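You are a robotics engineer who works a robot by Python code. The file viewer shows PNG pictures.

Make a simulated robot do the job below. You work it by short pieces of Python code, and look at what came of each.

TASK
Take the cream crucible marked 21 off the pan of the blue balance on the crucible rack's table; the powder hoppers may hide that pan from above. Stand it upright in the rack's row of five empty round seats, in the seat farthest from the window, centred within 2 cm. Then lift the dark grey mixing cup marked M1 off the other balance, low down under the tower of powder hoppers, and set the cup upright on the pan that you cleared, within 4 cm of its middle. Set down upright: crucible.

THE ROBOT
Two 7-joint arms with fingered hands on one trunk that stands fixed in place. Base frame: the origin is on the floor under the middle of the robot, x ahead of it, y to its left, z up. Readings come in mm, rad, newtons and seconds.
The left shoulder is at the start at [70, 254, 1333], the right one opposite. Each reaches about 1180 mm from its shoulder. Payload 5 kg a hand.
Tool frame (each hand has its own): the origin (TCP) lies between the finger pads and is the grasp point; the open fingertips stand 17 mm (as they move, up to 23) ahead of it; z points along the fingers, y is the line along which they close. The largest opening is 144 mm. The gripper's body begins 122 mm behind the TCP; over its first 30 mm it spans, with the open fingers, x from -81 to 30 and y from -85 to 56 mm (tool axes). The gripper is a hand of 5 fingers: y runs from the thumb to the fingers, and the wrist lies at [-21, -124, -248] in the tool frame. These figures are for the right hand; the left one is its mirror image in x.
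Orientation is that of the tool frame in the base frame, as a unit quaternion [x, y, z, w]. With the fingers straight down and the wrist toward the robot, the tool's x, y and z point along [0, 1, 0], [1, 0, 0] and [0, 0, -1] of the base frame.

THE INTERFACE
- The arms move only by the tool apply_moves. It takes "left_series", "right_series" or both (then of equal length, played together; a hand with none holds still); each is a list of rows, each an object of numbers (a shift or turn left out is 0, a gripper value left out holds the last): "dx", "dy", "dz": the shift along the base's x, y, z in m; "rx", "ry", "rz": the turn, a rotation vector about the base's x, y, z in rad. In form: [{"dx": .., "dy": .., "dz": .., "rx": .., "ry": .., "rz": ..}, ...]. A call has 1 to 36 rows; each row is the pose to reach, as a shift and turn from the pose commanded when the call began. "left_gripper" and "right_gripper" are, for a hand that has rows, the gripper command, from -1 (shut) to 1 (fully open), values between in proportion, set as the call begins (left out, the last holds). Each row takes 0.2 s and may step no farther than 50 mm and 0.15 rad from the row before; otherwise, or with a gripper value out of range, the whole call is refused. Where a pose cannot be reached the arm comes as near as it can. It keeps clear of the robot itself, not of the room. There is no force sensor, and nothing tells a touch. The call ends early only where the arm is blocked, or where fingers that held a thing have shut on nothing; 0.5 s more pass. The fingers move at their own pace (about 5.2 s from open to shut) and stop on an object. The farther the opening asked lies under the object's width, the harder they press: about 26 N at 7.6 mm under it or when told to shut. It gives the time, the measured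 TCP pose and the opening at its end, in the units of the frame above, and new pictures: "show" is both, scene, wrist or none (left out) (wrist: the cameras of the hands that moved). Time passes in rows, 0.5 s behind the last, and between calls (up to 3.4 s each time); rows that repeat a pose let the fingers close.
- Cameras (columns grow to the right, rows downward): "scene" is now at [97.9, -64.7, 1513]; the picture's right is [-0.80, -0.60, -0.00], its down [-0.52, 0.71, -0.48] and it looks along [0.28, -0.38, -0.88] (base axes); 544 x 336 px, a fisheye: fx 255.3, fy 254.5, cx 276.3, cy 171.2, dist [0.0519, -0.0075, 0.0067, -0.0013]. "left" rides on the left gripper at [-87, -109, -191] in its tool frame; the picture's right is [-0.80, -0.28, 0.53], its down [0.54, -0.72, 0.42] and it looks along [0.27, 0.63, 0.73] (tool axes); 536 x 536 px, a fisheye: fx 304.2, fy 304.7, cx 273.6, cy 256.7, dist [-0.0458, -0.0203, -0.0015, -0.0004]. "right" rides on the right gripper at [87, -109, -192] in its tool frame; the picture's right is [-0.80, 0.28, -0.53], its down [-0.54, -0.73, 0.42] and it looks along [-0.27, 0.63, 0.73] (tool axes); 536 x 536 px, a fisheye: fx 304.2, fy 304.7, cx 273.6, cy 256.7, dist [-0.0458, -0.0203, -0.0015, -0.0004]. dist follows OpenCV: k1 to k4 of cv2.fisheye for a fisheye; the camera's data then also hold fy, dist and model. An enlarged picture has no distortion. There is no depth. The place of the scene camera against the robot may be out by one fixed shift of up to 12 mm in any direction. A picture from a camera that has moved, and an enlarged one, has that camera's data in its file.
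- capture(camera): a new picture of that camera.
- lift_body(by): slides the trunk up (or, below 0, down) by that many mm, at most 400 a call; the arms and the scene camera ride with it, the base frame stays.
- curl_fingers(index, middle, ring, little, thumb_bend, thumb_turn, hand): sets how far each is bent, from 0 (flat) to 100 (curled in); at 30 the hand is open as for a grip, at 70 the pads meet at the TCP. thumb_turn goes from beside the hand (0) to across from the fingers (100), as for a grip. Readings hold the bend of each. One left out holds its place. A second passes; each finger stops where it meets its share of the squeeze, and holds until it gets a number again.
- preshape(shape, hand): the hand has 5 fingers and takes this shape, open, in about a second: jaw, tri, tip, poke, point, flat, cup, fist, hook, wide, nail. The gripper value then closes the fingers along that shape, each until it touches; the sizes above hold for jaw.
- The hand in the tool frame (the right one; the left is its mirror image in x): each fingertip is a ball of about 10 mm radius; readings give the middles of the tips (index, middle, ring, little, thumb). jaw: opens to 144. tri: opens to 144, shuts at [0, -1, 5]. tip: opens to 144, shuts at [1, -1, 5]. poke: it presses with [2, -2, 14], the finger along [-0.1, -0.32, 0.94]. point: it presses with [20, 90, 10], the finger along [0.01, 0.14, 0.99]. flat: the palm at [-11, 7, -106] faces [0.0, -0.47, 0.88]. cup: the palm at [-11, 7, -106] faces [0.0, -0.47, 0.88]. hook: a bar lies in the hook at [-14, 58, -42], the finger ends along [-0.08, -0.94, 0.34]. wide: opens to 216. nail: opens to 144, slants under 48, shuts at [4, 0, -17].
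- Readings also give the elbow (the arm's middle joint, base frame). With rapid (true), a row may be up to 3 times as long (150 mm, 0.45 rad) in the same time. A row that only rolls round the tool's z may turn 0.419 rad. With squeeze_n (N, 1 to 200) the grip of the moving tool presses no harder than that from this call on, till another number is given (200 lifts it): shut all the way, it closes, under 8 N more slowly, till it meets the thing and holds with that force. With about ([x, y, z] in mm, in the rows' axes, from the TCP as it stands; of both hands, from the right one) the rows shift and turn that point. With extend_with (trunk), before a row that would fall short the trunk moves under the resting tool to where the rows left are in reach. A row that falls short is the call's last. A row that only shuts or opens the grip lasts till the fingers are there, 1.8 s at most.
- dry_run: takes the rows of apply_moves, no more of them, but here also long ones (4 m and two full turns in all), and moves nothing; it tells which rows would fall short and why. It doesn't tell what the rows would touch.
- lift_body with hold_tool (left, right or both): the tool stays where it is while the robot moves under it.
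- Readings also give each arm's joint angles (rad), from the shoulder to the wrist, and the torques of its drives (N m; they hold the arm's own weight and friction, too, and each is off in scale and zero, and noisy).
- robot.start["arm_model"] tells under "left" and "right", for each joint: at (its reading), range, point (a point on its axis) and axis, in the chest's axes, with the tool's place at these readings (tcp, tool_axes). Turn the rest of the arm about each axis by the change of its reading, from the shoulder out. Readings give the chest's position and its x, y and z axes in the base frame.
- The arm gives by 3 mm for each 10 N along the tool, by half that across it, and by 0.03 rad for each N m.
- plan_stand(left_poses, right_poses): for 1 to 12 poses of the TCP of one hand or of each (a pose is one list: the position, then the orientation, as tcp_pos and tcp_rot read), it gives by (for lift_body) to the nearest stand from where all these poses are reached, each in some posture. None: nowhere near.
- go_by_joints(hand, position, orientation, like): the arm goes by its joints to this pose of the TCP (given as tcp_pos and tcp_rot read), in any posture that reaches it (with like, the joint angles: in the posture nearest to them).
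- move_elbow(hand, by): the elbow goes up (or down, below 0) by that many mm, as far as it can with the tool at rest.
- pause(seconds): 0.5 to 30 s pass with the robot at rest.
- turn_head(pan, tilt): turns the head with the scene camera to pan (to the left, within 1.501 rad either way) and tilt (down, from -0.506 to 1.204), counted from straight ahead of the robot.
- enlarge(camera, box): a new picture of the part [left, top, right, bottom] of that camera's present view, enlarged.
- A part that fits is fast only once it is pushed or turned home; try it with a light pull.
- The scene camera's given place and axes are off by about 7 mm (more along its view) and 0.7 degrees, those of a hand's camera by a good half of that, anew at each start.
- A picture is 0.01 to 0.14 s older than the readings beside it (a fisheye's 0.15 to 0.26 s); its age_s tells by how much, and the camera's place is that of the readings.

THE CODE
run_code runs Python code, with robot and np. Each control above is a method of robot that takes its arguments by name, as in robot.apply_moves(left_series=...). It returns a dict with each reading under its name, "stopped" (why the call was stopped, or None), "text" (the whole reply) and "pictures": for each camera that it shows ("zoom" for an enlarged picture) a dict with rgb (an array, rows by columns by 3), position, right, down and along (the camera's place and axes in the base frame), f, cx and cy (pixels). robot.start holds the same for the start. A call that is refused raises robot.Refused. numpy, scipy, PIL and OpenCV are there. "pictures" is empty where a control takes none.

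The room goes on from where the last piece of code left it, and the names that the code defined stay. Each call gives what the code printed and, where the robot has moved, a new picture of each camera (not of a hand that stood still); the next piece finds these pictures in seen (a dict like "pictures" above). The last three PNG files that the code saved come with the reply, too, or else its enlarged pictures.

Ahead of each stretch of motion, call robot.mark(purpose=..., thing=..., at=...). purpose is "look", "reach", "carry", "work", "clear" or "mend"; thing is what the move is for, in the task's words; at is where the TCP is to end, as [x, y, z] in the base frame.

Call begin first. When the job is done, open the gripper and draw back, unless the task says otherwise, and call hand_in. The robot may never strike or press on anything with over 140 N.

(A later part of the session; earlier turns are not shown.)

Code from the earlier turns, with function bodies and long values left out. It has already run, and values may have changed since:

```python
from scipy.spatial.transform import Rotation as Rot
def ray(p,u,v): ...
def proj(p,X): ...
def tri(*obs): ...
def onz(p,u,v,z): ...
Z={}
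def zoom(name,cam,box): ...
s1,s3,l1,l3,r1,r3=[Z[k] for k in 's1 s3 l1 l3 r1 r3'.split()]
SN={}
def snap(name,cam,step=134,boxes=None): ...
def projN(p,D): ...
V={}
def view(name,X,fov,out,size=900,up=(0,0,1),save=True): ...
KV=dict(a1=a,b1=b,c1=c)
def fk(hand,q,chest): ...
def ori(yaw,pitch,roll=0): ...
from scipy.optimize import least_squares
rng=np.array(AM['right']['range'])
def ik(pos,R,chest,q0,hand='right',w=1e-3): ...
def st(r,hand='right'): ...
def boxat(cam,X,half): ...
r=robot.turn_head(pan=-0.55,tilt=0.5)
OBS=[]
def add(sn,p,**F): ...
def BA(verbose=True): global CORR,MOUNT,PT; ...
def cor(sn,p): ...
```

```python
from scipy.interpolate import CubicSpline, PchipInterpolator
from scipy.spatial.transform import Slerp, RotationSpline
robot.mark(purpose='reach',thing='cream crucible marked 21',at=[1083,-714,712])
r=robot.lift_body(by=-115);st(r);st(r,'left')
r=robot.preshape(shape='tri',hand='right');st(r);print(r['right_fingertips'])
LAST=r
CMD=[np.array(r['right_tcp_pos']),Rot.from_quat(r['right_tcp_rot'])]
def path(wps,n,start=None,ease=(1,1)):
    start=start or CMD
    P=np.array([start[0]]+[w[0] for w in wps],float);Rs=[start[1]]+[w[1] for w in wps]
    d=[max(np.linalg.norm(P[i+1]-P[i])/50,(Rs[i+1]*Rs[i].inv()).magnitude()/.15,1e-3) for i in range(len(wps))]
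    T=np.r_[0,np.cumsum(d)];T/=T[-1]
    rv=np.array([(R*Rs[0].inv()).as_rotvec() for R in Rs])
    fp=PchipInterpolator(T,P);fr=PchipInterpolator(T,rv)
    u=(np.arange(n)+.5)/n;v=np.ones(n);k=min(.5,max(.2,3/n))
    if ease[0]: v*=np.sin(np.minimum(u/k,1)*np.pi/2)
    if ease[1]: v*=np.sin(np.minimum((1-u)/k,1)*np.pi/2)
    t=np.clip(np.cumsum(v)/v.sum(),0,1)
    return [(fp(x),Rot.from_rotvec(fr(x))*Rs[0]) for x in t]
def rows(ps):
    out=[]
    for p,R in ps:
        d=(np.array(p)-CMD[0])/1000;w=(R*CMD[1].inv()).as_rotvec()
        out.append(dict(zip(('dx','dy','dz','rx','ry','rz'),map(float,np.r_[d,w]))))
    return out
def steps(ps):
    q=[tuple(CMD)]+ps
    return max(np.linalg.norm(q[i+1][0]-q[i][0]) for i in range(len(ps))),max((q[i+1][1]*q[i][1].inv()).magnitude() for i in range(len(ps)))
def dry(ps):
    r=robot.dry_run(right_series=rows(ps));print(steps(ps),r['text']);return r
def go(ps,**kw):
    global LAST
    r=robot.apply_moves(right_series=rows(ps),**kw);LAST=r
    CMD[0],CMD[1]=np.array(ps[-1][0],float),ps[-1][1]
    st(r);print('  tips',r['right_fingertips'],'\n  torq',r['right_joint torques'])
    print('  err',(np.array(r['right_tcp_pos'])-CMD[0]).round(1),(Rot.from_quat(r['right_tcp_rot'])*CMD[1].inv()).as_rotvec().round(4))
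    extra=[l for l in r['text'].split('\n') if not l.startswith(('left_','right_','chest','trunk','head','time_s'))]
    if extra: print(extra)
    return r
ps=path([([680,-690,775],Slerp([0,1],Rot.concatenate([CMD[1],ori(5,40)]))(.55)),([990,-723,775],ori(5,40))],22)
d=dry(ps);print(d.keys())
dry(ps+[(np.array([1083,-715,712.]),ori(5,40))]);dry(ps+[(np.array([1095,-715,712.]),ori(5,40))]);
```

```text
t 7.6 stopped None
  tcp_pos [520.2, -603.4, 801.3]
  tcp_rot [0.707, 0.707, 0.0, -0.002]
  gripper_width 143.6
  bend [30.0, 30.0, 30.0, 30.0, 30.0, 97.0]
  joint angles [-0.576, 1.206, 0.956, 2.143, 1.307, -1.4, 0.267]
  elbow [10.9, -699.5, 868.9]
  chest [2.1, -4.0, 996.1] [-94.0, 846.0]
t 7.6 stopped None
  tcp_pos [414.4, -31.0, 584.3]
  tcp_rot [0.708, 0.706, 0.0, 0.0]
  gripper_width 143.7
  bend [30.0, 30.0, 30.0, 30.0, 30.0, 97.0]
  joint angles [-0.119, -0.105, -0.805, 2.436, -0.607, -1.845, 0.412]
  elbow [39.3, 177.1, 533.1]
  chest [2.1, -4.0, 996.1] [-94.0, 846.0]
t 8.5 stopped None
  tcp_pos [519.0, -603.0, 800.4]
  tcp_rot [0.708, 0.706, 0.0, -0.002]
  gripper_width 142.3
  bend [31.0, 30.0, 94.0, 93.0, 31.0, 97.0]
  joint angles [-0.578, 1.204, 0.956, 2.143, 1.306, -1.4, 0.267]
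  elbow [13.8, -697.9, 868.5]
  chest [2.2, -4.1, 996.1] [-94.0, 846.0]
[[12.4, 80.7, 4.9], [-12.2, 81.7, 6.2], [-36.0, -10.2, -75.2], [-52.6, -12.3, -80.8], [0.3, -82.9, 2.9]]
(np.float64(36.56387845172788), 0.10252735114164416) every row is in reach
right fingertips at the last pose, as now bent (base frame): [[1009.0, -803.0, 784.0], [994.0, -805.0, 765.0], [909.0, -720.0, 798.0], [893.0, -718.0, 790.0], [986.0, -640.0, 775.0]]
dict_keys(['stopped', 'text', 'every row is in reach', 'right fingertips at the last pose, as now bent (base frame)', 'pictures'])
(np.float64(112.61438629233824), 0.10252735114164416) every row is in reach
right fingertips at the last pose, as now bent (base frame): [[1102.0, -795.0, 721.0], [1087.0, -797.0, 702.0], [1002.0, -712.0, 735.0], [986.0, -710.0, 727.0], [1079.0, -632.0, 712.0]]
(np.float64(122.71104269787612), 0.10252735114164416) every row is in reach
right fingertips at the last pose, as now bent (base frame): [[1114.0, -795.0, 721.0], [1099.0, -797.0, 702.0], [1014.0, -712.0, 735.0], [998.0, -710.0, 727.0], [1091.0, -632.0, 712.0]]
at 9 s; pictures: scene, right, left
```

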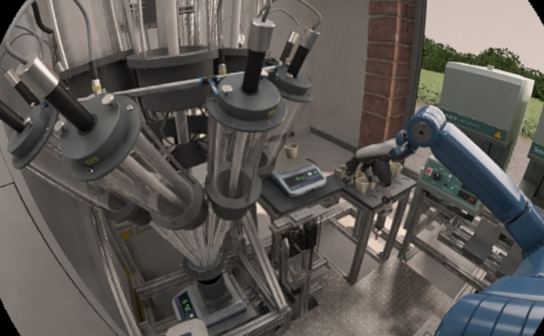

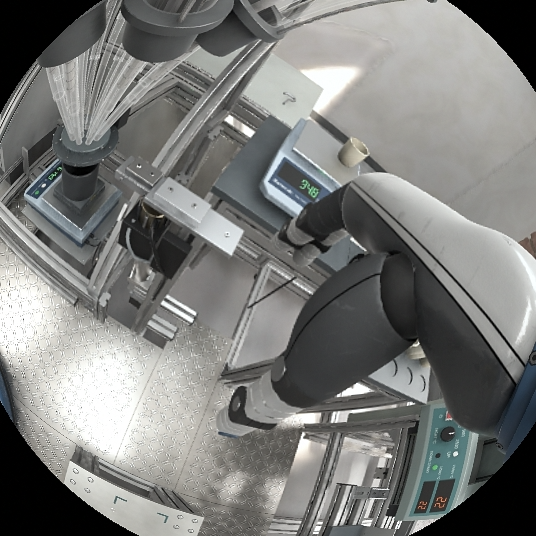

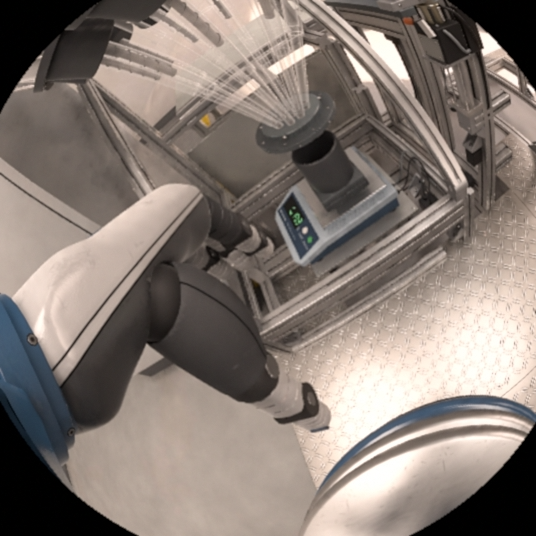

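```python
print(LAST['text'])
for pos,yaw,pit in [([1083,-715,712],5,40),([692,-893,615],0,40),([839,-149,360],25,20),([839,-149,360],35,20),([839,-149,360],45,20),([839,-149,360],45,10),([839,-149,360],55,20),([1076,-676,775],5,20),([1076,-676,775],25,20),([1076,-676,775],45,20)]:
    r=robot.plan_stand(right_poses=[pos+list(ori(yaw,pit).as_quat())]);print(pos,yaw,pit,r['text'])
```

```text
time_s: 8.5
left_tcp_pos: [414.5, -31.0, 584.1]
left_tcp_rot: [0.707, 0.707, 0.0, 0.0]
left_gripper_width: 143.7
left_shape: jaw
left_bend: [30.0, 30.0, 30.0, 30.0, 30.0, 97.0]
left_fingertips: [[-8.8, 80.7, 4.8], [16.6, 81.7, 6.2], [39.3, 82.6, -0.3], [60.4, 79.9, -26.3], [0.3, -83.2, 3.3]]
left_joint angles: [-0.119, -0.105, -0.805, 2.436, -0.607, -1.845, 0.412]
left_joint torques: [9.04, -13.11, -2.38, 13.03, -0.97, 2.32, 0.01]
left_elbow: [39.3, 177.1, 533.1]
right_tcp_pos: [519.0, -603.0, 800.4]
right_tcp_rot: [0.708, 0.706, 0.0, -0.002]
right_gripper_width: 142.3
right_shape: tri
right_bend: [31.0, 30.0, 94.0, 93.0, 31.0, 97.0]
right_fingertips: [[12.4, 80.7, 4.9], [-12.2, 81.7, 6.2], [-36.0, -10.2, -75.2], [-52.6, -12.3, -80.8], [0.3, -82.9, 2.9]]
right_joint angles: [-0.578, 1.204, 0.956, 2.143, 1.306, -1.4, 0.267]
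right_joint torques: [9.74, 25.87, 9.56, 1.3, -0.73, 2.17, 0.15]
right_elbow: [13.8, -697.9, 868.5]
trunk travel left (down, up): [-94.0, 846.0]
chest position: [2.2, -4.1, 996.1]
chest axes: [[1.0, 0.0, -0.0022], [0.0, 1.0, 0.0031], [0.0022, -0.0031, 1.0]]
head pan, tilt: [-0.55, 0.501]
[1083, -715, 712] 5 40 by: None
[692, -893, 615] 0 40 by: 0.0
[839, -149, 360] 25 20 by: 100.0
[839, -149, 360] 35 20 by: 100.0
[839, -149, 360] 45 20 by: 0.0
[839, -149, 360] 45 10 by: 0.0
[839, -149, 360] 55 20 by: 0.0
[1076, -676, 775] 5 20 by: 0.0
[1076, -676, 775] 25 20 by: 0.0
[1076, -676, 775] 45 20 by: None
at 9 s; pictures: scene
```

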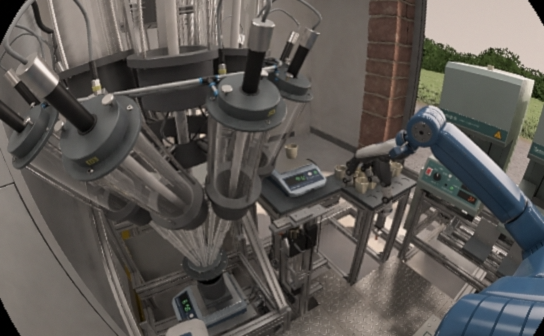

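```python
ps=path([([720,-700,800],Slerp([0,1],Rot.concatenate([CMD[1],ori(5,40)]))(.6)),([1005,-722,768],ori(5,40))],22)
dry(ps)
r=go(ps,right_gripper=0.36)
```

```text
(np.float64(35.76631430719399), 0.10454287104984522) every row is in reach
right fingertips at the last pose, as now bent (base frame): [[1024.0, -802.0, 777.0], [1009.0, -804.0, 758.0], [924.0, -719.0, 791.0], [908.0, -717.0, 783.0], [1001.0, -639.0, 768.0]]
t 14.2 stopped None
  tcp_pos [1004.4, -723.0, 771.7]
  tcp_rot [0.905, 0.041, 0.422, -0.016]
  gripper_width 98.2
  bend [43.0, 43.0, 95.0, 96.0, 43.0, 99.0]
  joint angles [-1.138, 2.395, 0.398, 1.093, 0.942, -0.532, 2.827]
  elbow [404.1, -562.7, 1113.1]
  chest [3.7, -2.1, 995.7] [-94.0, 846.0]
  tips [[12.7, 59.0, 5.7], [-12.4, 58.4, 5.7], [-35.2, -10.7, -78.6], [-51.0, -12.3, -88.4], [-0.3, -60.2, 3.8]] 
  torq [40.36, 10.66, 4.04, -12.02, -1.91, -0.35, -0.27]
  err [-0.6 -1.   3.7] [-0.006 -0.     0.001]
["right joints allow a turn about the tool's z of: [0.524, -0.349]"]
at 14 s; pictures: scene, right
```

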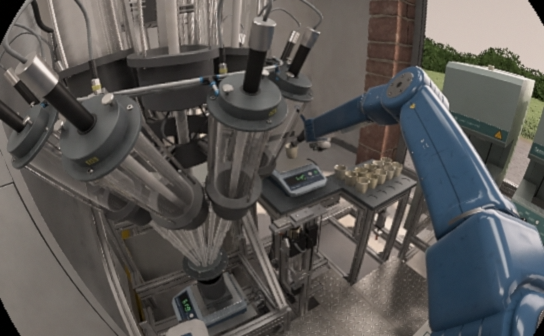

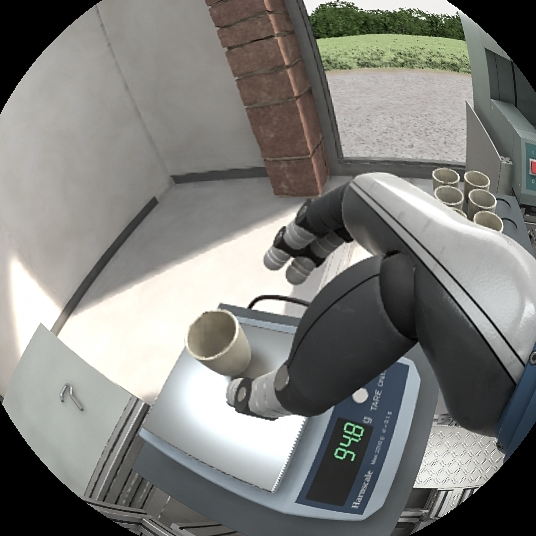

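```python
snap('R3','right',boxes=boxat('right',[[1050,-680,660],[1090,-714,700],[950,-650,640],[800,-1130,600]],[130,60,80,60]));SN['R3']['read']=LAST
snap('S3','scene',boxes=boxat('scene',[[1000,-700,700],[750,-1000,570],[650,-450,950]],[45,40,100]))
view('R3',[1030,-680,670],70,'a');view('S3',[900,-800,660],36,'b');view('R3',[1090,-714,700],30,'c');
```

```text
at 14 s; pictures: a.png, b.png, c.png
```

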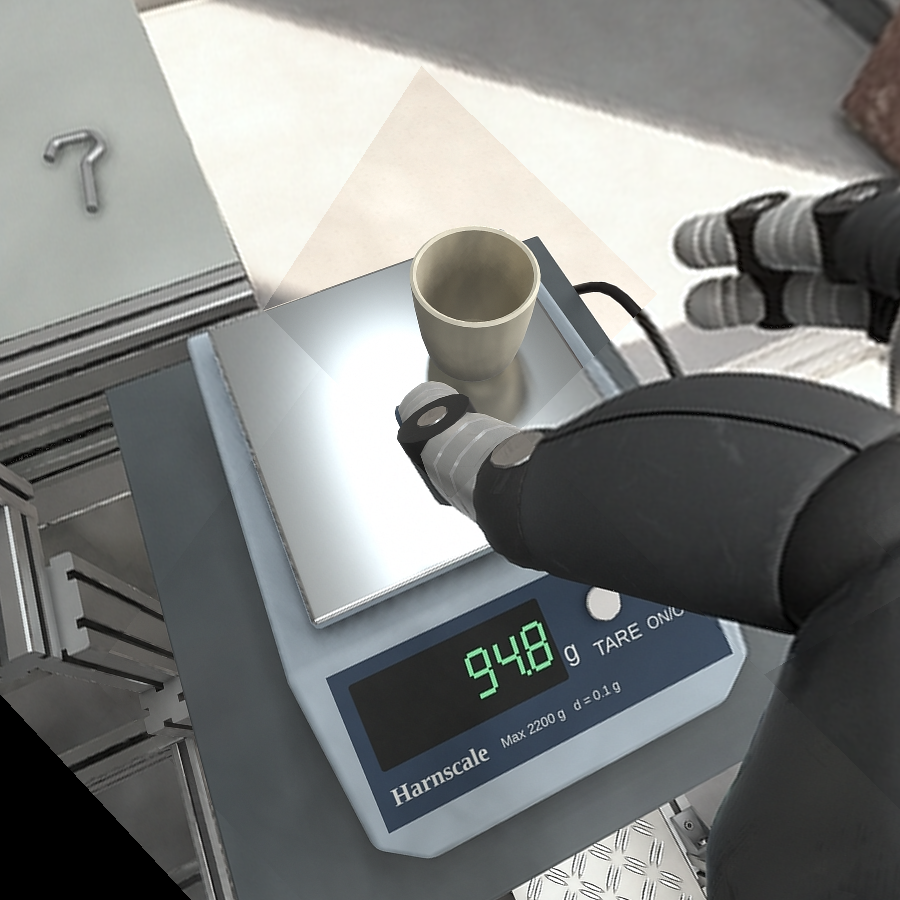

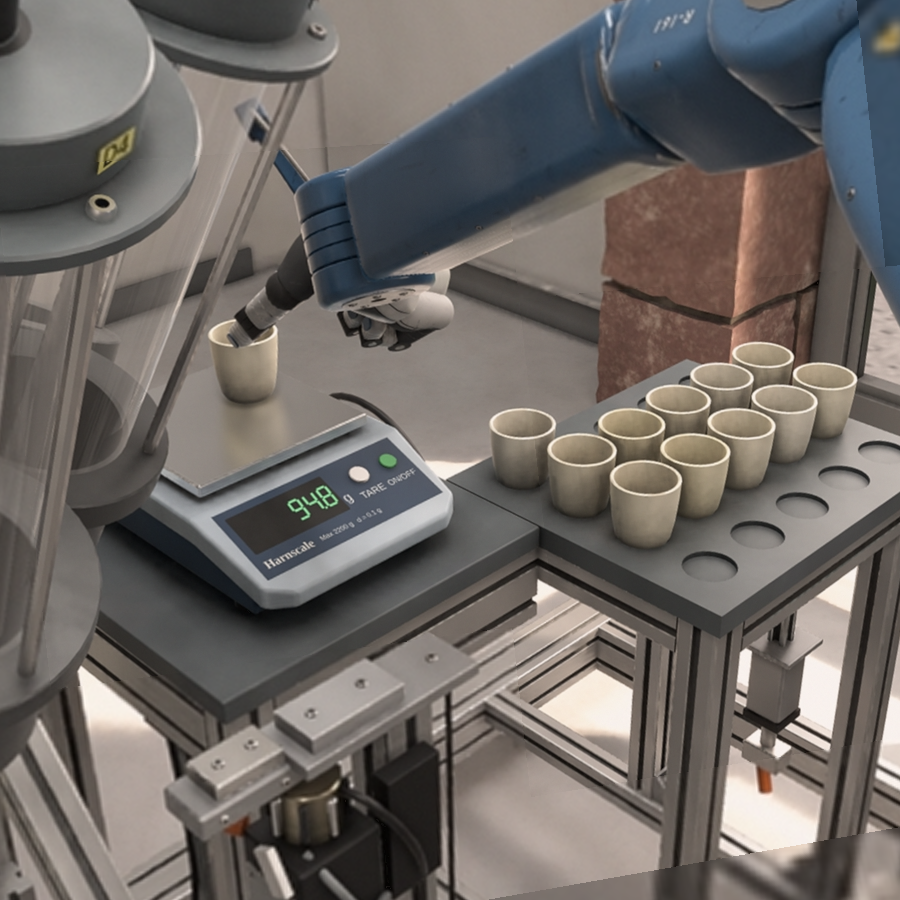

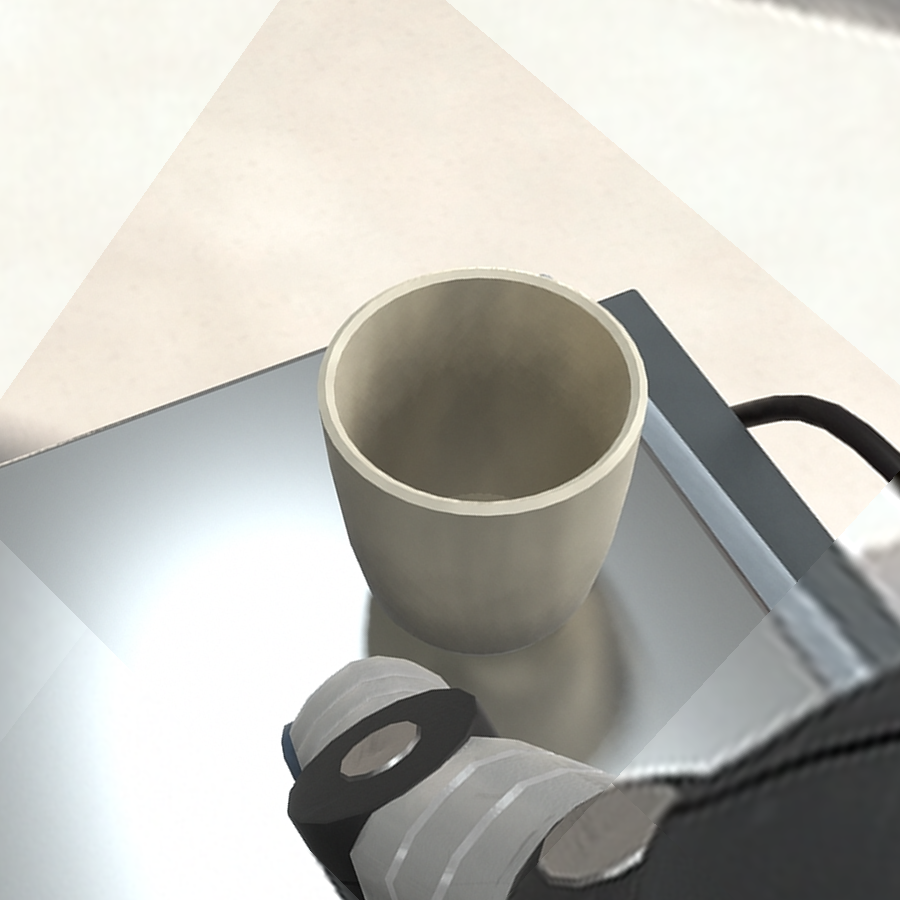

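```python
KV.update(a4=V['a'],b4=V['b'],c4=V['c'])
add('R3',V['a'],panFL=(314,620),panBL=(209,330),labTL=(327,678),labBL=(388,833),white=(603,603))
add('R3',V['c'],rim=(483,383.5))
add('S3',V['b'],panFL=(198,489),panFR=(367,414),green=(387,460),white=(358,473),labTL=(210,517),labBL=(267,581),junc=(539,526),sw1=(219,763),sw2=(251,744),sw3=(310,713),sw4=(361,683),sw5=(432,657),rimA=(646,478),rimB=(581.5,449),rimC=(522.5,422),seat1=(710,566),seat2=(757.5,534.5),seat3=(802,505),seat4=(843,477.5),rackC=(722,618),d4s=(101,204))
BA()
def circ(p,pts,z):
    Q=np.array([onz(p,u,v,z) for u,v in pts])[:,:2]
    x=np.linalg.lstsq(np.c_[2*Q,np.ones(len(Q))],(Q**2).sum(1),rcond=None)[0];rr=np.sqrt(x[2]+x[0]**2+x[1]**2)
    return x[:2].round(1),round(rr,1),(np.linalg.norm(Q-x[:2],axis=1)-rr).round(1)
print(circ(cor('R3',V['c']),[(318,391),(648,391),(483,267),(483,516)],PT['rim'][2]))
print(circ(cor('S3',V['b']),[(682,566),(738,566),(710,551),(710,582)],PT['seat1'][2]))
```

```text
d4s [ 460.8 -243.2 1104.8] [1.9 1.5 2.1]
ds1 [ 774.3 -109.2  476.8] [2.6 1.6 3. ]
ds2 [ 760.7 -168.5  477.8] [2.4 1.6 3. ]
ds3 [ 793.5 -219.4  477.2] [2.4 1.5 3. ]
ds4 [ 852.6 -232.6  477.1] [2.5 1.5 3. ]
ft1 [776.8 -94.8 285.8] [3.1 2.  4.1]
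ft2 [ 774.3 -212.4  287.5] [2.8 1.8 3.9]
green [ 937.5 -756.2  637.1] [3.9 3.4 3.8]
junc [ 838.6 -845.   572. ] [3.7 4.3 4.3]
labBL [ 887.5 -584.   618. ] [1.7 1.1 2.6]
labTL [ 958.1 -584.7  644.5] [1.9 1.1 2.6]
lp1 [744.8 -64.3 250.5] [3.  2.1 4.3]
lp2 [ 743.5 -243.2  250.5] [2.6 1.8 3.9]
lw [791.6 -20.4 227.5] [3.3 2.3 4.6]
panBL [1161.7 -590.1  659.7] [3.3 1.3 3.3]
panFL [ 981.  -590.3  661.8] [2.  1.1 2.6]
panFR [ 983.  -772.6  660.1] [4.9 4.3 4.1]
rackC [ 650.9 -859.3  559.8] [4.4 7.1 6.5]
rim [1083.5 -719.1  725. ] [2.6 1.4 2.9]
rimA [ 767.3 -900.9  628. ] [3.  4.  3.9]
rimB [ 840.5 -902.4  626.6] [3.7 4.6 4.1]
rimC [ 909.2 -897.3  630.8] [4.  4.5 4.1]
seat1 [ 693.9 -899.2  572.2] [3.9 6.  5.5]
seat2 [ 694.9 -971.   571.1] [3.9 6.7 5.7]
seat3 [  698.5 -1047.5   566. ] [11.  18.6 13.8]
seat4 [  695.9 -1112.5   569.2] [ 6.1 10.7  8.3]
seat5 [  687.5 -1166.9   581.4] [11.5 21.1 16.4]
sw1 [ 687.2 -397.2  674.8] [1.8 1.2 2.6]
sw2 [ 686.9 -421.4  674.8] [1.7 1.1 2.7]
sw3 [ 675.9 -458.9  682.8] [1.7 1.1 2.7]
sw4 [ 676.  -499.   682.8] [1.6 1.1 2.7]
sw5 [ 675.8 -558.8  670. ] [1.6 1.1 2.7]
tabFL [ 838.8 -500.4  571.4] [2.1 1.2 3. ]
white [ 934.6 -720.5  639.6] [1.8 1.2 2.8]
{'S': [-0.0025, -0.0076, 0.0126, 5.0241, 6.8123, 1.3056], 'R': [0.0008, -0.0036, 0.0064, 2.4944, -1.4556, -0.9712], 'L': [0.0006, 0.0066, 0.0047, -6.224, -3.3622, -12.0457]}
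rms 0.7357402160374698 [(('S0', 'tabFL'), np.float64(2.8)), (('S2', 'labTL'), np.float64(2.0)), (('S2', 'tabFL'), np.float64(1.8)), (('S1', 'panFL'), np.float64(1.7)), (('S3', 'panFL'), np.float64(1.6)), (('L0', 'sw3'), np.float64(1.6))]
(array([1083.5, -719.1]), np.float64(30.6), array([-0., -0.,  0.,  0.]))
(array([ 693. , -898.8]), np.float64(23.7), array([-0.1, -0.1,  0.1,  0.1]))
at 14 s; pictures: none, as the robot has not moved
```

```python
def sync():
    CMD[0]=np.array(LAST['right_tcp_pos'],float)
sync()
G=np.array([1080,-720,707.])
ps=path([(G,ori(5,40))],7)
test=ps+[(G+[-5,0,30],ori(5,40)),(np.array([950,-790,765.]),ori(3,40)),(np.array([690,-890,700.]),ori(0,40)),(np.array([690,-899,612.]),ori(0,40))]
d=dry(test)
if 'every row is in reach' in d['text']: r=go(ps)
```

```text
(np.float64(286.0506948077561), 0.05235987755982989) right hand would fall short: row 3, 4, 5, 6, 7, 8, 9 (row 3: joint 1, 2 at its end (1 is at the shoulder); short by 21.0 mm and 0.0 rad; another posture of the arm reaches the last pose; with extend_with the robot looks for a place from which the rows are in reach)
right fingertips at the last pose, as now bent (base frame): [[703.0, -957.0, 616.0], [688.0, -957.0, 598.0], [609.0, -888.0, 634.0], [591.0, -886.0, 628.0], [694.0, -838.0, 608.0]]
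at 14 s; pictures: scene
```

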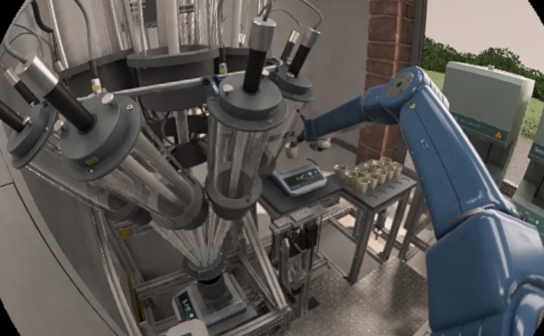

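```python
CH=np.array(LAST['chest position'])+[0,0,-6]
def jac(q,chest):
    p,M,_=fk('right',q,chest);J=np.zeros((6,7))
    for i in range(7):
        q2=q.copy();q2[i]+=1e-5;p2,M2,_=fk('right',q2,chest)
        J[:3,i]=(p2-p)/1e-2;J[3:,i]=Rot.from_matrix(M2@M.T).as_rotvec()/1e-5
    return p,M,J
def track(q,ps,chest,start=None,sub=4):
    q=np.array(q,float);out=[];prev=start or CMD
    for P,R in ps:
        for k in range(1,sub+1):
            Pk=prev[0]+(P-prev[0])*k/sub;Rk=Rot.from_rotvec((R*prev[1].inv()).as_rotvec()*k/sub)*prev[1]
            for _ in range(2):
                p,M,J=jac(q,chest);e=np.r_[(Pk-p)/1000,(Rk*Rot.from_matrix(M).inv()).as_rotvec()]
                q=np.clip(q+J.T@np.linalg.solve(J@J.T+1e-4*np.eye(6),e),rng[:,0]+.012,rng[:,1]-.012)
        out.append(q.copy());prev=(P,R)
    return np.array(out)
st0=[np.array([519.0,-603.0,800.4]),Rot.from_quat([0.708,0.706,0,-0.002])]
ps0=path([([720,-700,800],Slerp([0,1],Rot.concatenate([st0[1],ori(5,40)]))(.6)),([1005,-722,768],ori(5,40))],22,start=st0)
Q=track([-0.578,1.204,0.956,2.143,1.306,-1.4,0.267],ps0,CH,start=st0)
for (P,R),q in zip(ps0,Q): print(P.round(),q,fk('right',q,CH)[2][3].round())
qn=np.array(LAST['right_joint angles'])
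for tgt in ([1005,-722,772],[900,-780,800],[800,-800,820]):
  for like in ([1.4,.75,-1.8,1.1,.6,-.6,2.5],[1.1,.75,-1.,1.1,.3,-.6,2.2],[.8,.6,-.3,1.1,0,-.8,1.7],[.7,.3,.5,1.1,-.3,-.8,1.3]):
    qt,e,er=ik(np.array(tgt,float),ori(5,40),CH,np.array(like))
    T=np.array([fk('right',qn+(qt-qn)*u,CH)[0] for u in np.linspace(0,1,5)])
    print(tgt,qt,fk('right',qt,CH)[2][3].round(),T[1:4].round().tolist())
```

```text
[ 521. -605.  800.] [-0.575  1.201  0.956  2.128  1.309 -1.394  0.272] [  11. -699.  862.]
[ 528. -612.  800.] [-0.57   1.194  0.95   2.114  1.292 -1.374  0.308] [  10. -698.  859.]
[ 540. -622.  800.] [-0.561  1.187  0.938  2.094  1.266 -1.34   0.366] [  10. -697.  855.]
[ 555. -634.  800.] [-0.549  1.184  0.917  2.068  1.231 -1.297  0.443] [  11. -696.  853.]
[ 572. -646.  800.] [-0.534  1.187  0.889  2.04   1.192 -1.251  0.532] [  14. -696.  852.]
[ 591. -657.  800.] [-0.518  1.197  0.854  2.012  1.15  -1.203  0.628] [  19. -697.  854.]
[ 611. -667.  800.] [-0.499  1.214  0.811  1.983  1.106 -1.155  0.734] [  26. -699.  858.]
[ 633. -676.  800.] [-0.477  1.237  0.759  1.953  1.059 -1.106  0.849] [  34. -702.  865.]
[ 655. -684.  800.] [-0.452  1.27   0.698  1.922  1.01  -1.057  0.976] [  44. -706.  875.]
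[ 678. -691.  800.] [-0.425  1.313  0.625  1.889  0.961 -1.008  1.118] [  56. -710.  890.]
[ 702. -697.  800.] [-0.395  1.372  0.537  1.855  0.912 -0.954  1.278] [  70. -714.  912.]
[ 727. -701.  800.] [-0.371  1.458  0.431  1.818  0.866 -0.889  1.469] [  87. -719.  946.]
[ 754. -705.  799.] [-0.395  1.599  0.326  1.774  0.824 -0.791  1.721] [ 111. -719. 1002.]
[ 782. -709.  797.] [-0.525  1.745  0.325  1.721  0.776 -0.709  1.986] [ 146. -710. 1056.]
[ 813. -712.  794.] [-0.667  1.847  0.382  1.658  0.736 -0.674  2.19 ] [ 183. -698. 1083.]
[ 845. -715.  790.] [-0.793  1.934  0.443  1.583  0.716 -0.66   2.351] [ 221. -684. 1097.]
[ 879. -718.  786.] [-0.904  2.016  0.498  1.496  0.718 -0.651  2.479] [ 260. -667. 1102.]
[ 914. -720.  781.] [-1.005  2.098  0.545  1.394  0.742 -0.643  2.577] [ 299. -647. 1102.]
[ 949. -721.  776.] [-1.093  2.179  0.583  1.282  0.787 -0.632  2.642] [ 336. -624. 1097.]
[ 979. -722.  772.] [-1.14   2.25   0.602  1.176  0.843 -0.617  2.678] [ 364. -603. 1096.]
[ 998. -722.  769.] [-1.14   2.316  0.559  1.101  0.904 -0.587  2.717] [ 384. -583. 1104.]
[1005. -722.  768.] [-1.14   2.357  0.5    1.071  0.945 -0.559  2.749] [ 395. -570. 1108.]
[1005, -722, 772] [ 1.576  0.97  -1.78   1.068  0.691 -0.807  2.379] [ 364. -618.  987.] [[696.0, -1115.0, 958.0], [521.0, -1188.0, 744.0], [723.0, -992.0, 580.0]]
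[1005, -722, 772] [ 1.158  0.924 -0.992  1.068  0.443 -0.952  2.086] [ 359. -608.  888.] [[751.0, -1074.0, 963.0], [578.0, -1176.0, 817.0], [722.0, -1029.0, 651.0]]
[1005, -722, 772] [ 0.899  0.66  -0.223  1.068  0.093 -1.044  1.689] [ 386. -533.  786.] [[772.0, -1057.0, 963.0], [603.0, -1170.0, 837.0], [726.0, -1039.0, 670.0]]
[1005, -722, 772] [ 0.939  0.3    0.421  1.068 -0.313 -1.     1.234] [ 448. -405.  757.] [[768.0, -1064.0, 998.0], [582.0, -1192.0, 870.0], [710.0, -1063.0, 677.0]]
[900, -780, 800] [ 1.613  1.24  -1.743  1.347  0.665 -0.849  2.331] [ 256. -683.  995.] [[737.0, -1063.0, 986.0], [549.0, -1157.0, 845.0], [674.0, -1014.0, 690.0]]
[900, -780, 800] [ 1.074  1.2   -0.983  1.347  0.556 -0.965  2.121] [ 254. -677.  916.] [[793.0, -1013.0, 962.0], [626.0, -1118.0, 885.0], [692.0, -1021.0, 751.0]]
[900, -780, 800] [ 0.68   0.848 -0.09   1.347  0.261 -1.141  1.663] [ 295. -601.  772.] [[812.0, -994.0, 938.0], [661.0, -1095.0, 875.0], [710.0, -1012.0, 757.0]]
[900, -780, 800] [ 0.795  0.386  0.494  1.347 -0.134 -1.174  1.107] [ 398. -444.  715.] [[793.0, -1016.0, 970.0], [624.0, -1128.0, 893.0], [687.0, -1038.0, 753.0]]
[800, -800, 820] [ 1.598  1.467 -1.666  1.595  0.652 -0.902  2.29 ] [ 154. -714.  992.] [[771.0, -1012.0, 1002.0], [572.0, -1115.0, 921.0], [626.0, -1011.0, 777.0]]
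[800, -800, 820] [ 1.027  1.453 -1.03   1.595  0.632 -0.943  2.221] [ 153. -713.  964.] [[823.0, -959.0, 959.0], [660.0, -1057.0, 929.0], [665.0, -992.0, 821.0]]
[800, -800, 820] [ 0.411  0.916  0.18   1.595  0.347 -1.238  1.618] [ 215. -628.  750.] [[840.0, -937.0, 904.0], [706.0, -1017.0, 879.0], [700.0, -962.0, 807.0]]
[800, -800, 820] [ 0.656  0.434  0.586  1.595 -0.012 -1.334  1.045] [ 349. -467.  680.] [[810.0, -975.0, 942.0], [653.0, -1067.0, 902.0], [665.0, -998.0, 804.0]]
at 14 s; pictures: none, as the robot has not moved
```

```python
def elbow_sim(q,by,chest):
    q=np.array(q);p0,M0,pts=fk('right',q,chest);z0=pts[3][2]
    for _ in range(400):
        p,M,J=jac(q,chest);n=np.linalg.svd(J)[2][-1]
        z=fk('right',q,chest)[2][3][2];dz=fk('right',q+1e-3*n,chest)[2][3][2]-z
        if abs(z-z0)>=abs(by) or abs(dz)<.005: break
        e=np.r_[(p0-p)/1000,Rot.from_matrix(M0@M.T).as_rotvec()]
        q2=q+0.01*n*np.sign(dz*by)+np.linalg.pinv(J)@e
        if (q2<rng[:,0]).any() or (q2>rng[:,1]).any(): break
        q=q2
    return q
def show(ps,Q,every=2,ch=None):
    for i,((P,R),q) in enumerate(zip(ps,Q)):
        if i%every==0 or i==len(ps)-1:
            p,_,pts=fk('right',q,CH if ch is None else ch);print(i,P.round(),q.round(2),'el',pts[3].round(),'wr',pts[5].round(),'err',round(np.linalg.norm(p-P),1))
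for B in ([720,-760,810],[690,-740,810],[740,-800,810]):
    B=np.array(B,float)
    pb=path([(B,ori(5,40))],11);Q=track(qn,pb,CH);show(pb,Q,20)
    qe=elbow_sim(Q[-1],-220,CH);print('  elbow->',qe,fk('right',qe,CH)[2][3].round())
    pf=path([([1005,-725,768],ori(5,40)),(G,ori(5,40))],14,start=[B,ori(5,40)]);Q=track(qe,pf,CH,start=[B,ori(5,40)]);show(pf,Q,5)
```

```text
0 [ 996. -724.  773.] [-1.13  2.38  0.39  1.1   0.96 -0.53  2.81] el [ 400. -564. 1112.] wr [ 782. -618.  916.] err 0.0
10 [ 720. -760.  810.] [-0.03  1.86 -0.32  1.86  0.58 -0.81  2.73] el [ 107. -703. 1116.] wr [ 506. -654.  953.] err 0.0
  elbow-> [ 2.554  1.68  -2.564  1.864  0.564 -1.035  2.288] [  78. -719.  949.]
0 [ 730. -759.  810.] [ 2.52  1.64 -2.55  1.85  0.57 -1.02  2.33] el [  88. -720.  966.] wr [ 516. -653.  955.] err 3.2
5 [ 888. -737.  796.] [ 2.15  1.13 -2.52  1.47  0.7  -0.78  2.68] el [ 269. -666. 1088.] wr [ 674. -631.  939.] err 0.0
10 [1033. -723.  753.] [ 1.81  0.77 -2.45  0.92  0.98 -0.57  2.61] el [ 418. -562. 1051.] wr [ 819. -617.  896.] err 0.0
13 [1080. -720.  707.] [ 1.6   0.62 -2.37  0.55  1.22 -0.47  2.39] el [ 468. -502.  979.] wr [ 866. -614.  850.] err 0.0
0 [ 995. -723.  773.] [-1.13  2.38  0.39  1.11  0.95 -0.53  2.82] el [ 399. -564. 1113.] wr [ 781. -617.  916.] err 0.0
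10 [ 690. -740.  810.] [ 0.08  1.92 -0.46  1.97  0.53 -0.82  2.83] el [  90. -696. 1140.] wr [ 476. -634.  953.] err 0.0
  elbow-> [ 2.51   1.768 -2.471  1.966  0.536 -1.11   2.249] [  52. -715.  919.]
0 [ 700. -740.  810.] [ 2.51  1.73 -2.5   1.95  0.54 -1.1   2.28] el [  62. -717.  932.] wr [ 487. -634.  953.] err 0.0
5 [ 873. -732.  797.] [ 2.18  1.17 -2.53  1.53  0.67 -0.81  2.68] el [ 253. -674. 1086.] wr [ 659. -626.  940.] err 0.0
10 [1029. -724.  756.] [ 1.83  0.78 -2.45  0.94  0.97 -0.57  2.61] el [ 414. -565. 1055.] wr [ 815. -617.  899.] err 0.0
13 [1080. -720.  707.] [ 1.6   0.61 -2.38  0.55  1.22 -0.47  2.39] el [ 468. -502.  979.] wr [ 866. -614.  850.] err 0.0
0 [ 997. -725.  773.] [-1.13  2.38  0.39  1.1   0.96 -0.52  2.81] el [ 400. -563. 1112.] wr [ 783. -619.  916.] err 0.0
10 [ 740. -800.  810.] [-0.13  1.84 -0.21  1.74  0.62 -0.73  2.64] el [ 119. -705. 1103.] wr [ 526. -694.  953.] err 0.0
  elbow-> [ 2.508  1.614 -2.562  1.737  0.614 -0.926  2.281] [  94. -720.  974.]
0 [ 749. -797.  810.] [ 2.48  1.58 -2.55  1.72  0.62 -0.91  2.32] el [ 104. -720.  987.] wr [ 535. -690.  954.] err 1.8
5 [ 897. -746.  796.] [ 2.13  1.11 -2.52  1.43  0.72 -0.75  2.67] el [ 277. -662. 1088.] wr [ 683. -640.  939.] err 0.0
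10 [1034. -722.  752.] [ 1.81  0.77 -2.45  0.91  0.98 -0.57  2.6 ] el [ 419. -561. 1050.] wr [ 820. -616.  895.] err 0.0
13 [1080. -720.  707.] [ 1.6   0.62 -2.37  0.55  1.22 -0.47  2.39] el [ 468. -502.  979.] wr [ 866. -614.  850.] err 0.0
at 14 s; pictures: none, as the robot has not moved
```

```python
for B in ([720,-760,810],[760,-760,790],[800,-780,790],[760,-820,780]):
    B=np.array(B,float)
    pb=path([(B,ori(5,40))],11);Q=track(qn,pb,CH);qb=Q[-1];print(B,qb)
    for tgt,like in (([940,-740,800],[.7,.7,0,1.3,.1,-1.1,1.6]),([860,-760,800],[.55,.8,.1,1.5,.2,-1.2,1.6])):
        qt,e,er=ik(np.array(tgt,float),ori(5,40),CH,np.array(like))
        F=[fk('right',qb+(qt-qb)*u,CH) for u in np.linspace(0,1,5)]
        print('   ',tgt,qt,fk('right',qt,CH)[2][3].round(),[f[0].round().tolist() for f in F[1:4]],round((Rot.from_matrix(F[2][1])*ori(5,40).inv()).magnitude(),2))
qt,e,er=ik(np.array([900,-750,800.]),ori(5,40),CH,np.array([.6,.75,.05,1.4,.15,-1.15,1.6]))
S0_=[np.array([900,-750,800.]),ori(5,40)]
pf=path([([1005,-725,768],ori(5,40)),(G,ori(5,40)),(G+[-5,0,30],ori(5,40)),([950,-790,765.],ori(3,40)),([690,-890,700.],ori(0,40)),([690,-899,612.],ori(0,40))],30,start=S0_);Q=track(qt,pf,CH,start=S0_);show(pf,Q,2)
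```

```text
[ 720. -760.  810.] [-0.027  1.862 -0.316  1.864  0.577 -0.805  2.731]
    [940, -740, 800] [ 0.757  0.683 -0.025  1.297  0.107 -1.17   1.585] [ 347. -547.  753.] [[762.0, -810.0, 847.0], [803.0, -840.0, 850.0], [860.0, -824.0, 826.0]] 0.19
    [860, -760, 800] [ 0.554  0.785  0.087  1.512  0.208 -1.235  1.603] [ 274. -585.  731.] [[758.0, -782.0, 839.0], [787.0, -800.0, 849.0], [818.0, -799.0, 834.0]] 0.14
[ 760. -760.  790.] [-0.362  1.838  0.005  1.769  0.567 -0.806  2.73 ]
    [940, -740, 800] [ 0.757  0.683 -0.025  1.297  0.107 -1.17   1.585] [ 347. -547.  753.] [[751.0, -857.0, 830.0], [766.0, -895.0, 814.0], [832.0, -858.0, 787.0]] 0.21
    [860, -760, 800] [ 0.554  0.785  0.087  1.512  0.208 -1.235  1.603] [ 274. -585.  731.] [[752.0, -825.0, 824.0], [758.0, -853.0, 821.0], [793.0, -834.0, 804.0]] 0.15
[ 800. -780.  790.] [-0.581  1.935  0.144  1.631  0.615 -0.708  2.777]
    [940, -740, 800] [ 0.757  0.683 -0.025  1.297  0.107 -1.17   1.585] [ 347. -547.  753.] [[746.0, -910.0, 839.0], [735.0, -952.0, 806.0], [809.0, -894.0, 765.0]] 0.26
    [860, -760, 800] [ 0.554  0.785  0.087  1.512  0.208 -1.235  1.603] [ 274. -585.  731.] [[753.0, -874.0, 831.0], [736.0, -905.0, 816.0], [775.0, -867.0, 789.0]] 0.19
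[ 760. -820.  780.] [-0.369  1.813 -0.017  1.639  0.593 -0.684  2.657]
    [940, -740, 800] [ 0.757  0.683 -0.025  1.297  0.107 -1.17   1.585] [ 347. -547.  753.] [[746.0, -898.0, 806.0], [764.0, -916.0, 788.0], [834.0, -864.0, 770.0]] 0.19
    [860, -760, 800] [ 0.554  0.785  0.087  1.512  0.208 -1.235  1.603] [ 274. -585.  731.] [[748.0, -867.0, 801.0], [757.0, -876.0, 797.0], [796.0, -841.0, 788.0]] 0.14
0 [ 904. -749.  800.] [ 0.67  0.73  0.02  1.4   0.15 -1.2   1.59] el [ 314. -565.  741.] wr [ 690. -643.  943.] err 0.0
2 [ 933. -740.  794.] [ 0.73  0.69 -0.02  1.32  0.12 -1.17  1.6 ] el [ 338. -551.  748.] wr [ 719. -634.  938.] err 0.0
4 [ 980. -729.  779.] [ 0.83  0.63 -0.08  1.16  0.06 -1.09  1.61] el [ 375. -527.  763.] wr [ 766. -623.  922.] err 0.0
6 [1035. -723.  748.] [ 0.95  0.56 -0.14  0.91 -0.01 -0.95  1.63] el [ 417. -497.  790.] wr [ 821. -617.  891.] err 0.0
8 [1079. -720.  708.] [ 1.1   0.49 -0.19  0.56 -0.09 -0.74  1.67] el [ 458. -466.  836.] wr [ 865. -614.  851.] err 0.0
10 [1066. -723.  745.] [ 1.07  0.52 -0.17  0.71 -0.05 -0.85  1.63] el [ 446. -479.  825.] wr [ 852. -617.  888.] err 0.0
12 [1016. -753.  759.] [ 0.94  0.6  -0.12  0.93  0.02 -0.96  1.6 ] el [ 405. -513.  791.] wr [ 804. -643.  903.] err 0.0
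14 [ 955. -788.  765.] [ 0.8   0.69 -0.04  1.12  0.09 -1.04  1.59] el [ 356. -548.  765.] wr [ 745. -674.  908.] err 0.0
16 [ 895. -813.  762.] [ 0.65  0.76  0.04  1.28  0.16 -1.09  1.6 ] el [ 303. -576.  744.] wr [ 686. -697.  906.] err 0.0
18 [ 824. -838.  754.] [ 0.44  0.83  0.17  1.43  0.23 -1.12  1.61] el [ 236. -602.  726.] wr [ 617. -719.  897.] err 0.0
20 [ 757. -860.  740.] [ 0.24  0.86  0.33  1.55  0.29 -1.12  1.61] el [ 173. -615.  712.] wr [ 551. -739.  883.] err 0.0
22 [ 707. -879.  721.] [ 0.08  0.85  0.46  1.61  0.32 -1.09  1.59] el [ 128. -615.  700.] wr [ 503. -755.  864.] err 0.0
24 [ 690. -891.  698.] [ 0.03  0.83  0.5   1.6   0.33 -1.04  1.58] el [ 111. -610.  691.] wr [ 486. -766.  841.] err 0.0
26 [ 690. -897.  652.] [ 0.01  0.8   0.49  1.54  0.3  -0.96  1.57] el [ 107. -599.  677.] wr [ 486. -772.  795.] err 0.0
28 [ 690. -899.  617.] [ 0.01  0.77  0.47  1.5   0.28 -0.9   1.57] el [ 106. -589.  667.] wr [ 486. -775.  760.] err 0.0
29 [ 690. -899.  612.] [ 0.01  0.76  0.47  1.5   0.27 -0.89  1.57] el [ 106. -588.  665.] wr [ 486. -775.  755.] err 0.0
at 14 s; pictures: none, as the robot has not moved
```

```python
robot.mark(purpose='mend',thing='arm posture for the cream crucible marked 21',at=[735,-760,800])
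pb=path([([735,-760,800],ori(5,40))],10);d=dry(pb)
if 'every row is in reach' in d['text']:
    r=go(pb)
    qb=np.array(r['right_joint angles'])
    qt,e,er=ik(np.array([940,-735,800.]),ori(5,40),CH,np.array([.76,.7,-.05,1.3,.1,-1.17,1.6]))
    F=[fk('right',qb+(qt-qb)*u,CH) for u in np.linspace(0,1,7)];print(qt,[f[0].round().tolist() for f in F])
```

```text
(np.float64(34.767029429137104), 1.1371394389876493e-16) every row is in reach
right fingertips at the last pose, as now bent (base frame): [[753.0, -817.0, 804.0], [738.0, -818.0, 786.0], [653.0, -756.0, 822.0], [635.0, -756.0, 816.0], [734.0, -699.0, 796.0]]
t 16.9 stopped None
  tcp_pos [735.2, -759.1, 798.8]
  tcp_rot [0.906, 0.04, 0.42, -0.016]
  gripper_width 98.2
  bend [43.0, 43.0, 95.0, 96.0, 43.0, 99.0]
  joint angles [-0.349, 1.494, 0.305, 1.843, 0.538, -1.028, 2.334]
  elbow [92.8, -720.0, 963.0]
  chest [2.2, -4.8, 994.0] [-94.0, 846.0]
  tips [[12.7, 59.0, 5.7], [-12.4, 58.4, 5.7], [-35.2, -10.7, -78.6], [-51.0, -12.3, -88.4], [-0.3, -60.2, 3.8]] 
  torq [17.98, 31.16, 13.93, -0.15, -3.05, 1.0, -0.26]
  err [ 0.2  0.9 -1.2] [-0.005  0.004 -0.001]
["right joints allow a turn about the tool's z of: [2.269, -5.585]"]
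[ 0.755  0.692 -0.044  1.307  0.113 -1.176  1.605] [[735.0, -755.0, 803.0], [731.0, -817.0, 811.0], [738.0, -855.0, 801.0], [763.0, -864.0, 784.0], [808.0, -847.0, 770.0], [870.0, -803.0, 773.0], [940.0, -735.0, 800.0]]
at 17 s; pictures: scene, right
```

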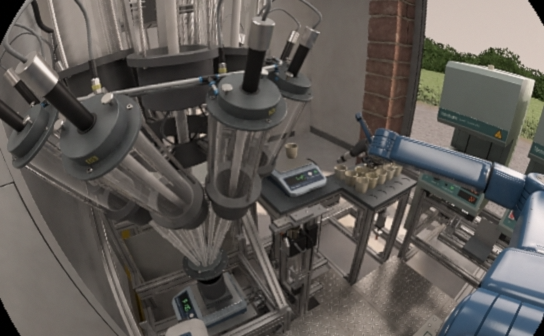

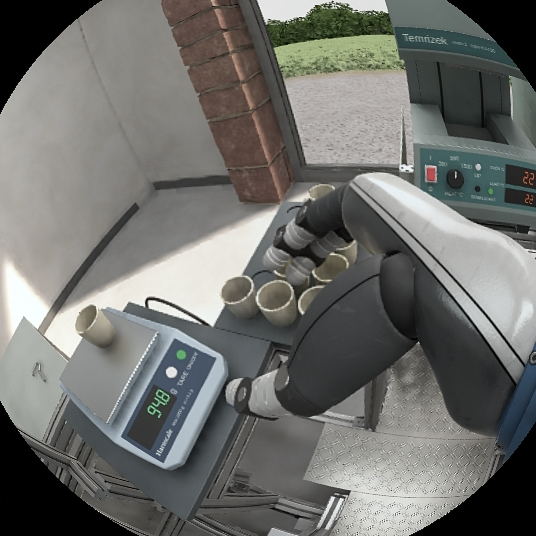

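```python
qe=elbow_sim(qb,-230,CH);print('elbow->',qe,fk('right',qe,CH)[2][3].round())
pf=path([([1000,-727,765],ori(5,40)),(G,ori(5,40))],16);Q=track(qe,pf,CH);show(pf,Q,5)
snap('R4','right',boxes=boxat('right',[[1000,-700,660],[860,-880,600],[450,-1250,600]],[90,70,80]));SN['R4']['read']=LAST
view('R4',[980,-680,660],50,'a');view('R4',[850,-900,600],40,'b');
```

```text
elbow-> [ 0.154  0.923  0.321  1.843  0.341 -1.304  1.717] [ 146. -632.  727.]
0 [ 742. -759.  800.] [ 0.18  0.92  0.3   1.81  0.35 -1.29  1.71] el [ 152. -632.  729.] wr [ 528. -653.  943.] err 0.0
5 [ 871. -742.  791.] [ 0.56  0.83 -0.02  1.51  0.22 -1.22  1.7 ] el [ 270. -597.  743.] wr [ 658. -635.  934.] err 0.0
10 [ 996. -727.  766.] [ 0.87  0.66 -0.19  1.09  0.09 -1.05  1.67] el [ 379. -534.  777.] wr [ 782. -621.  909.] err 0.0
15 [1080. -720.  707.] [ 1.11  0.51 -0.27  0.55 -0.04 -0.74  1.71] el [ 457. -472.  840.] wr [ 866. -614.  850.] err 0.0
at 17 s; pictures: a.png, b.png
```

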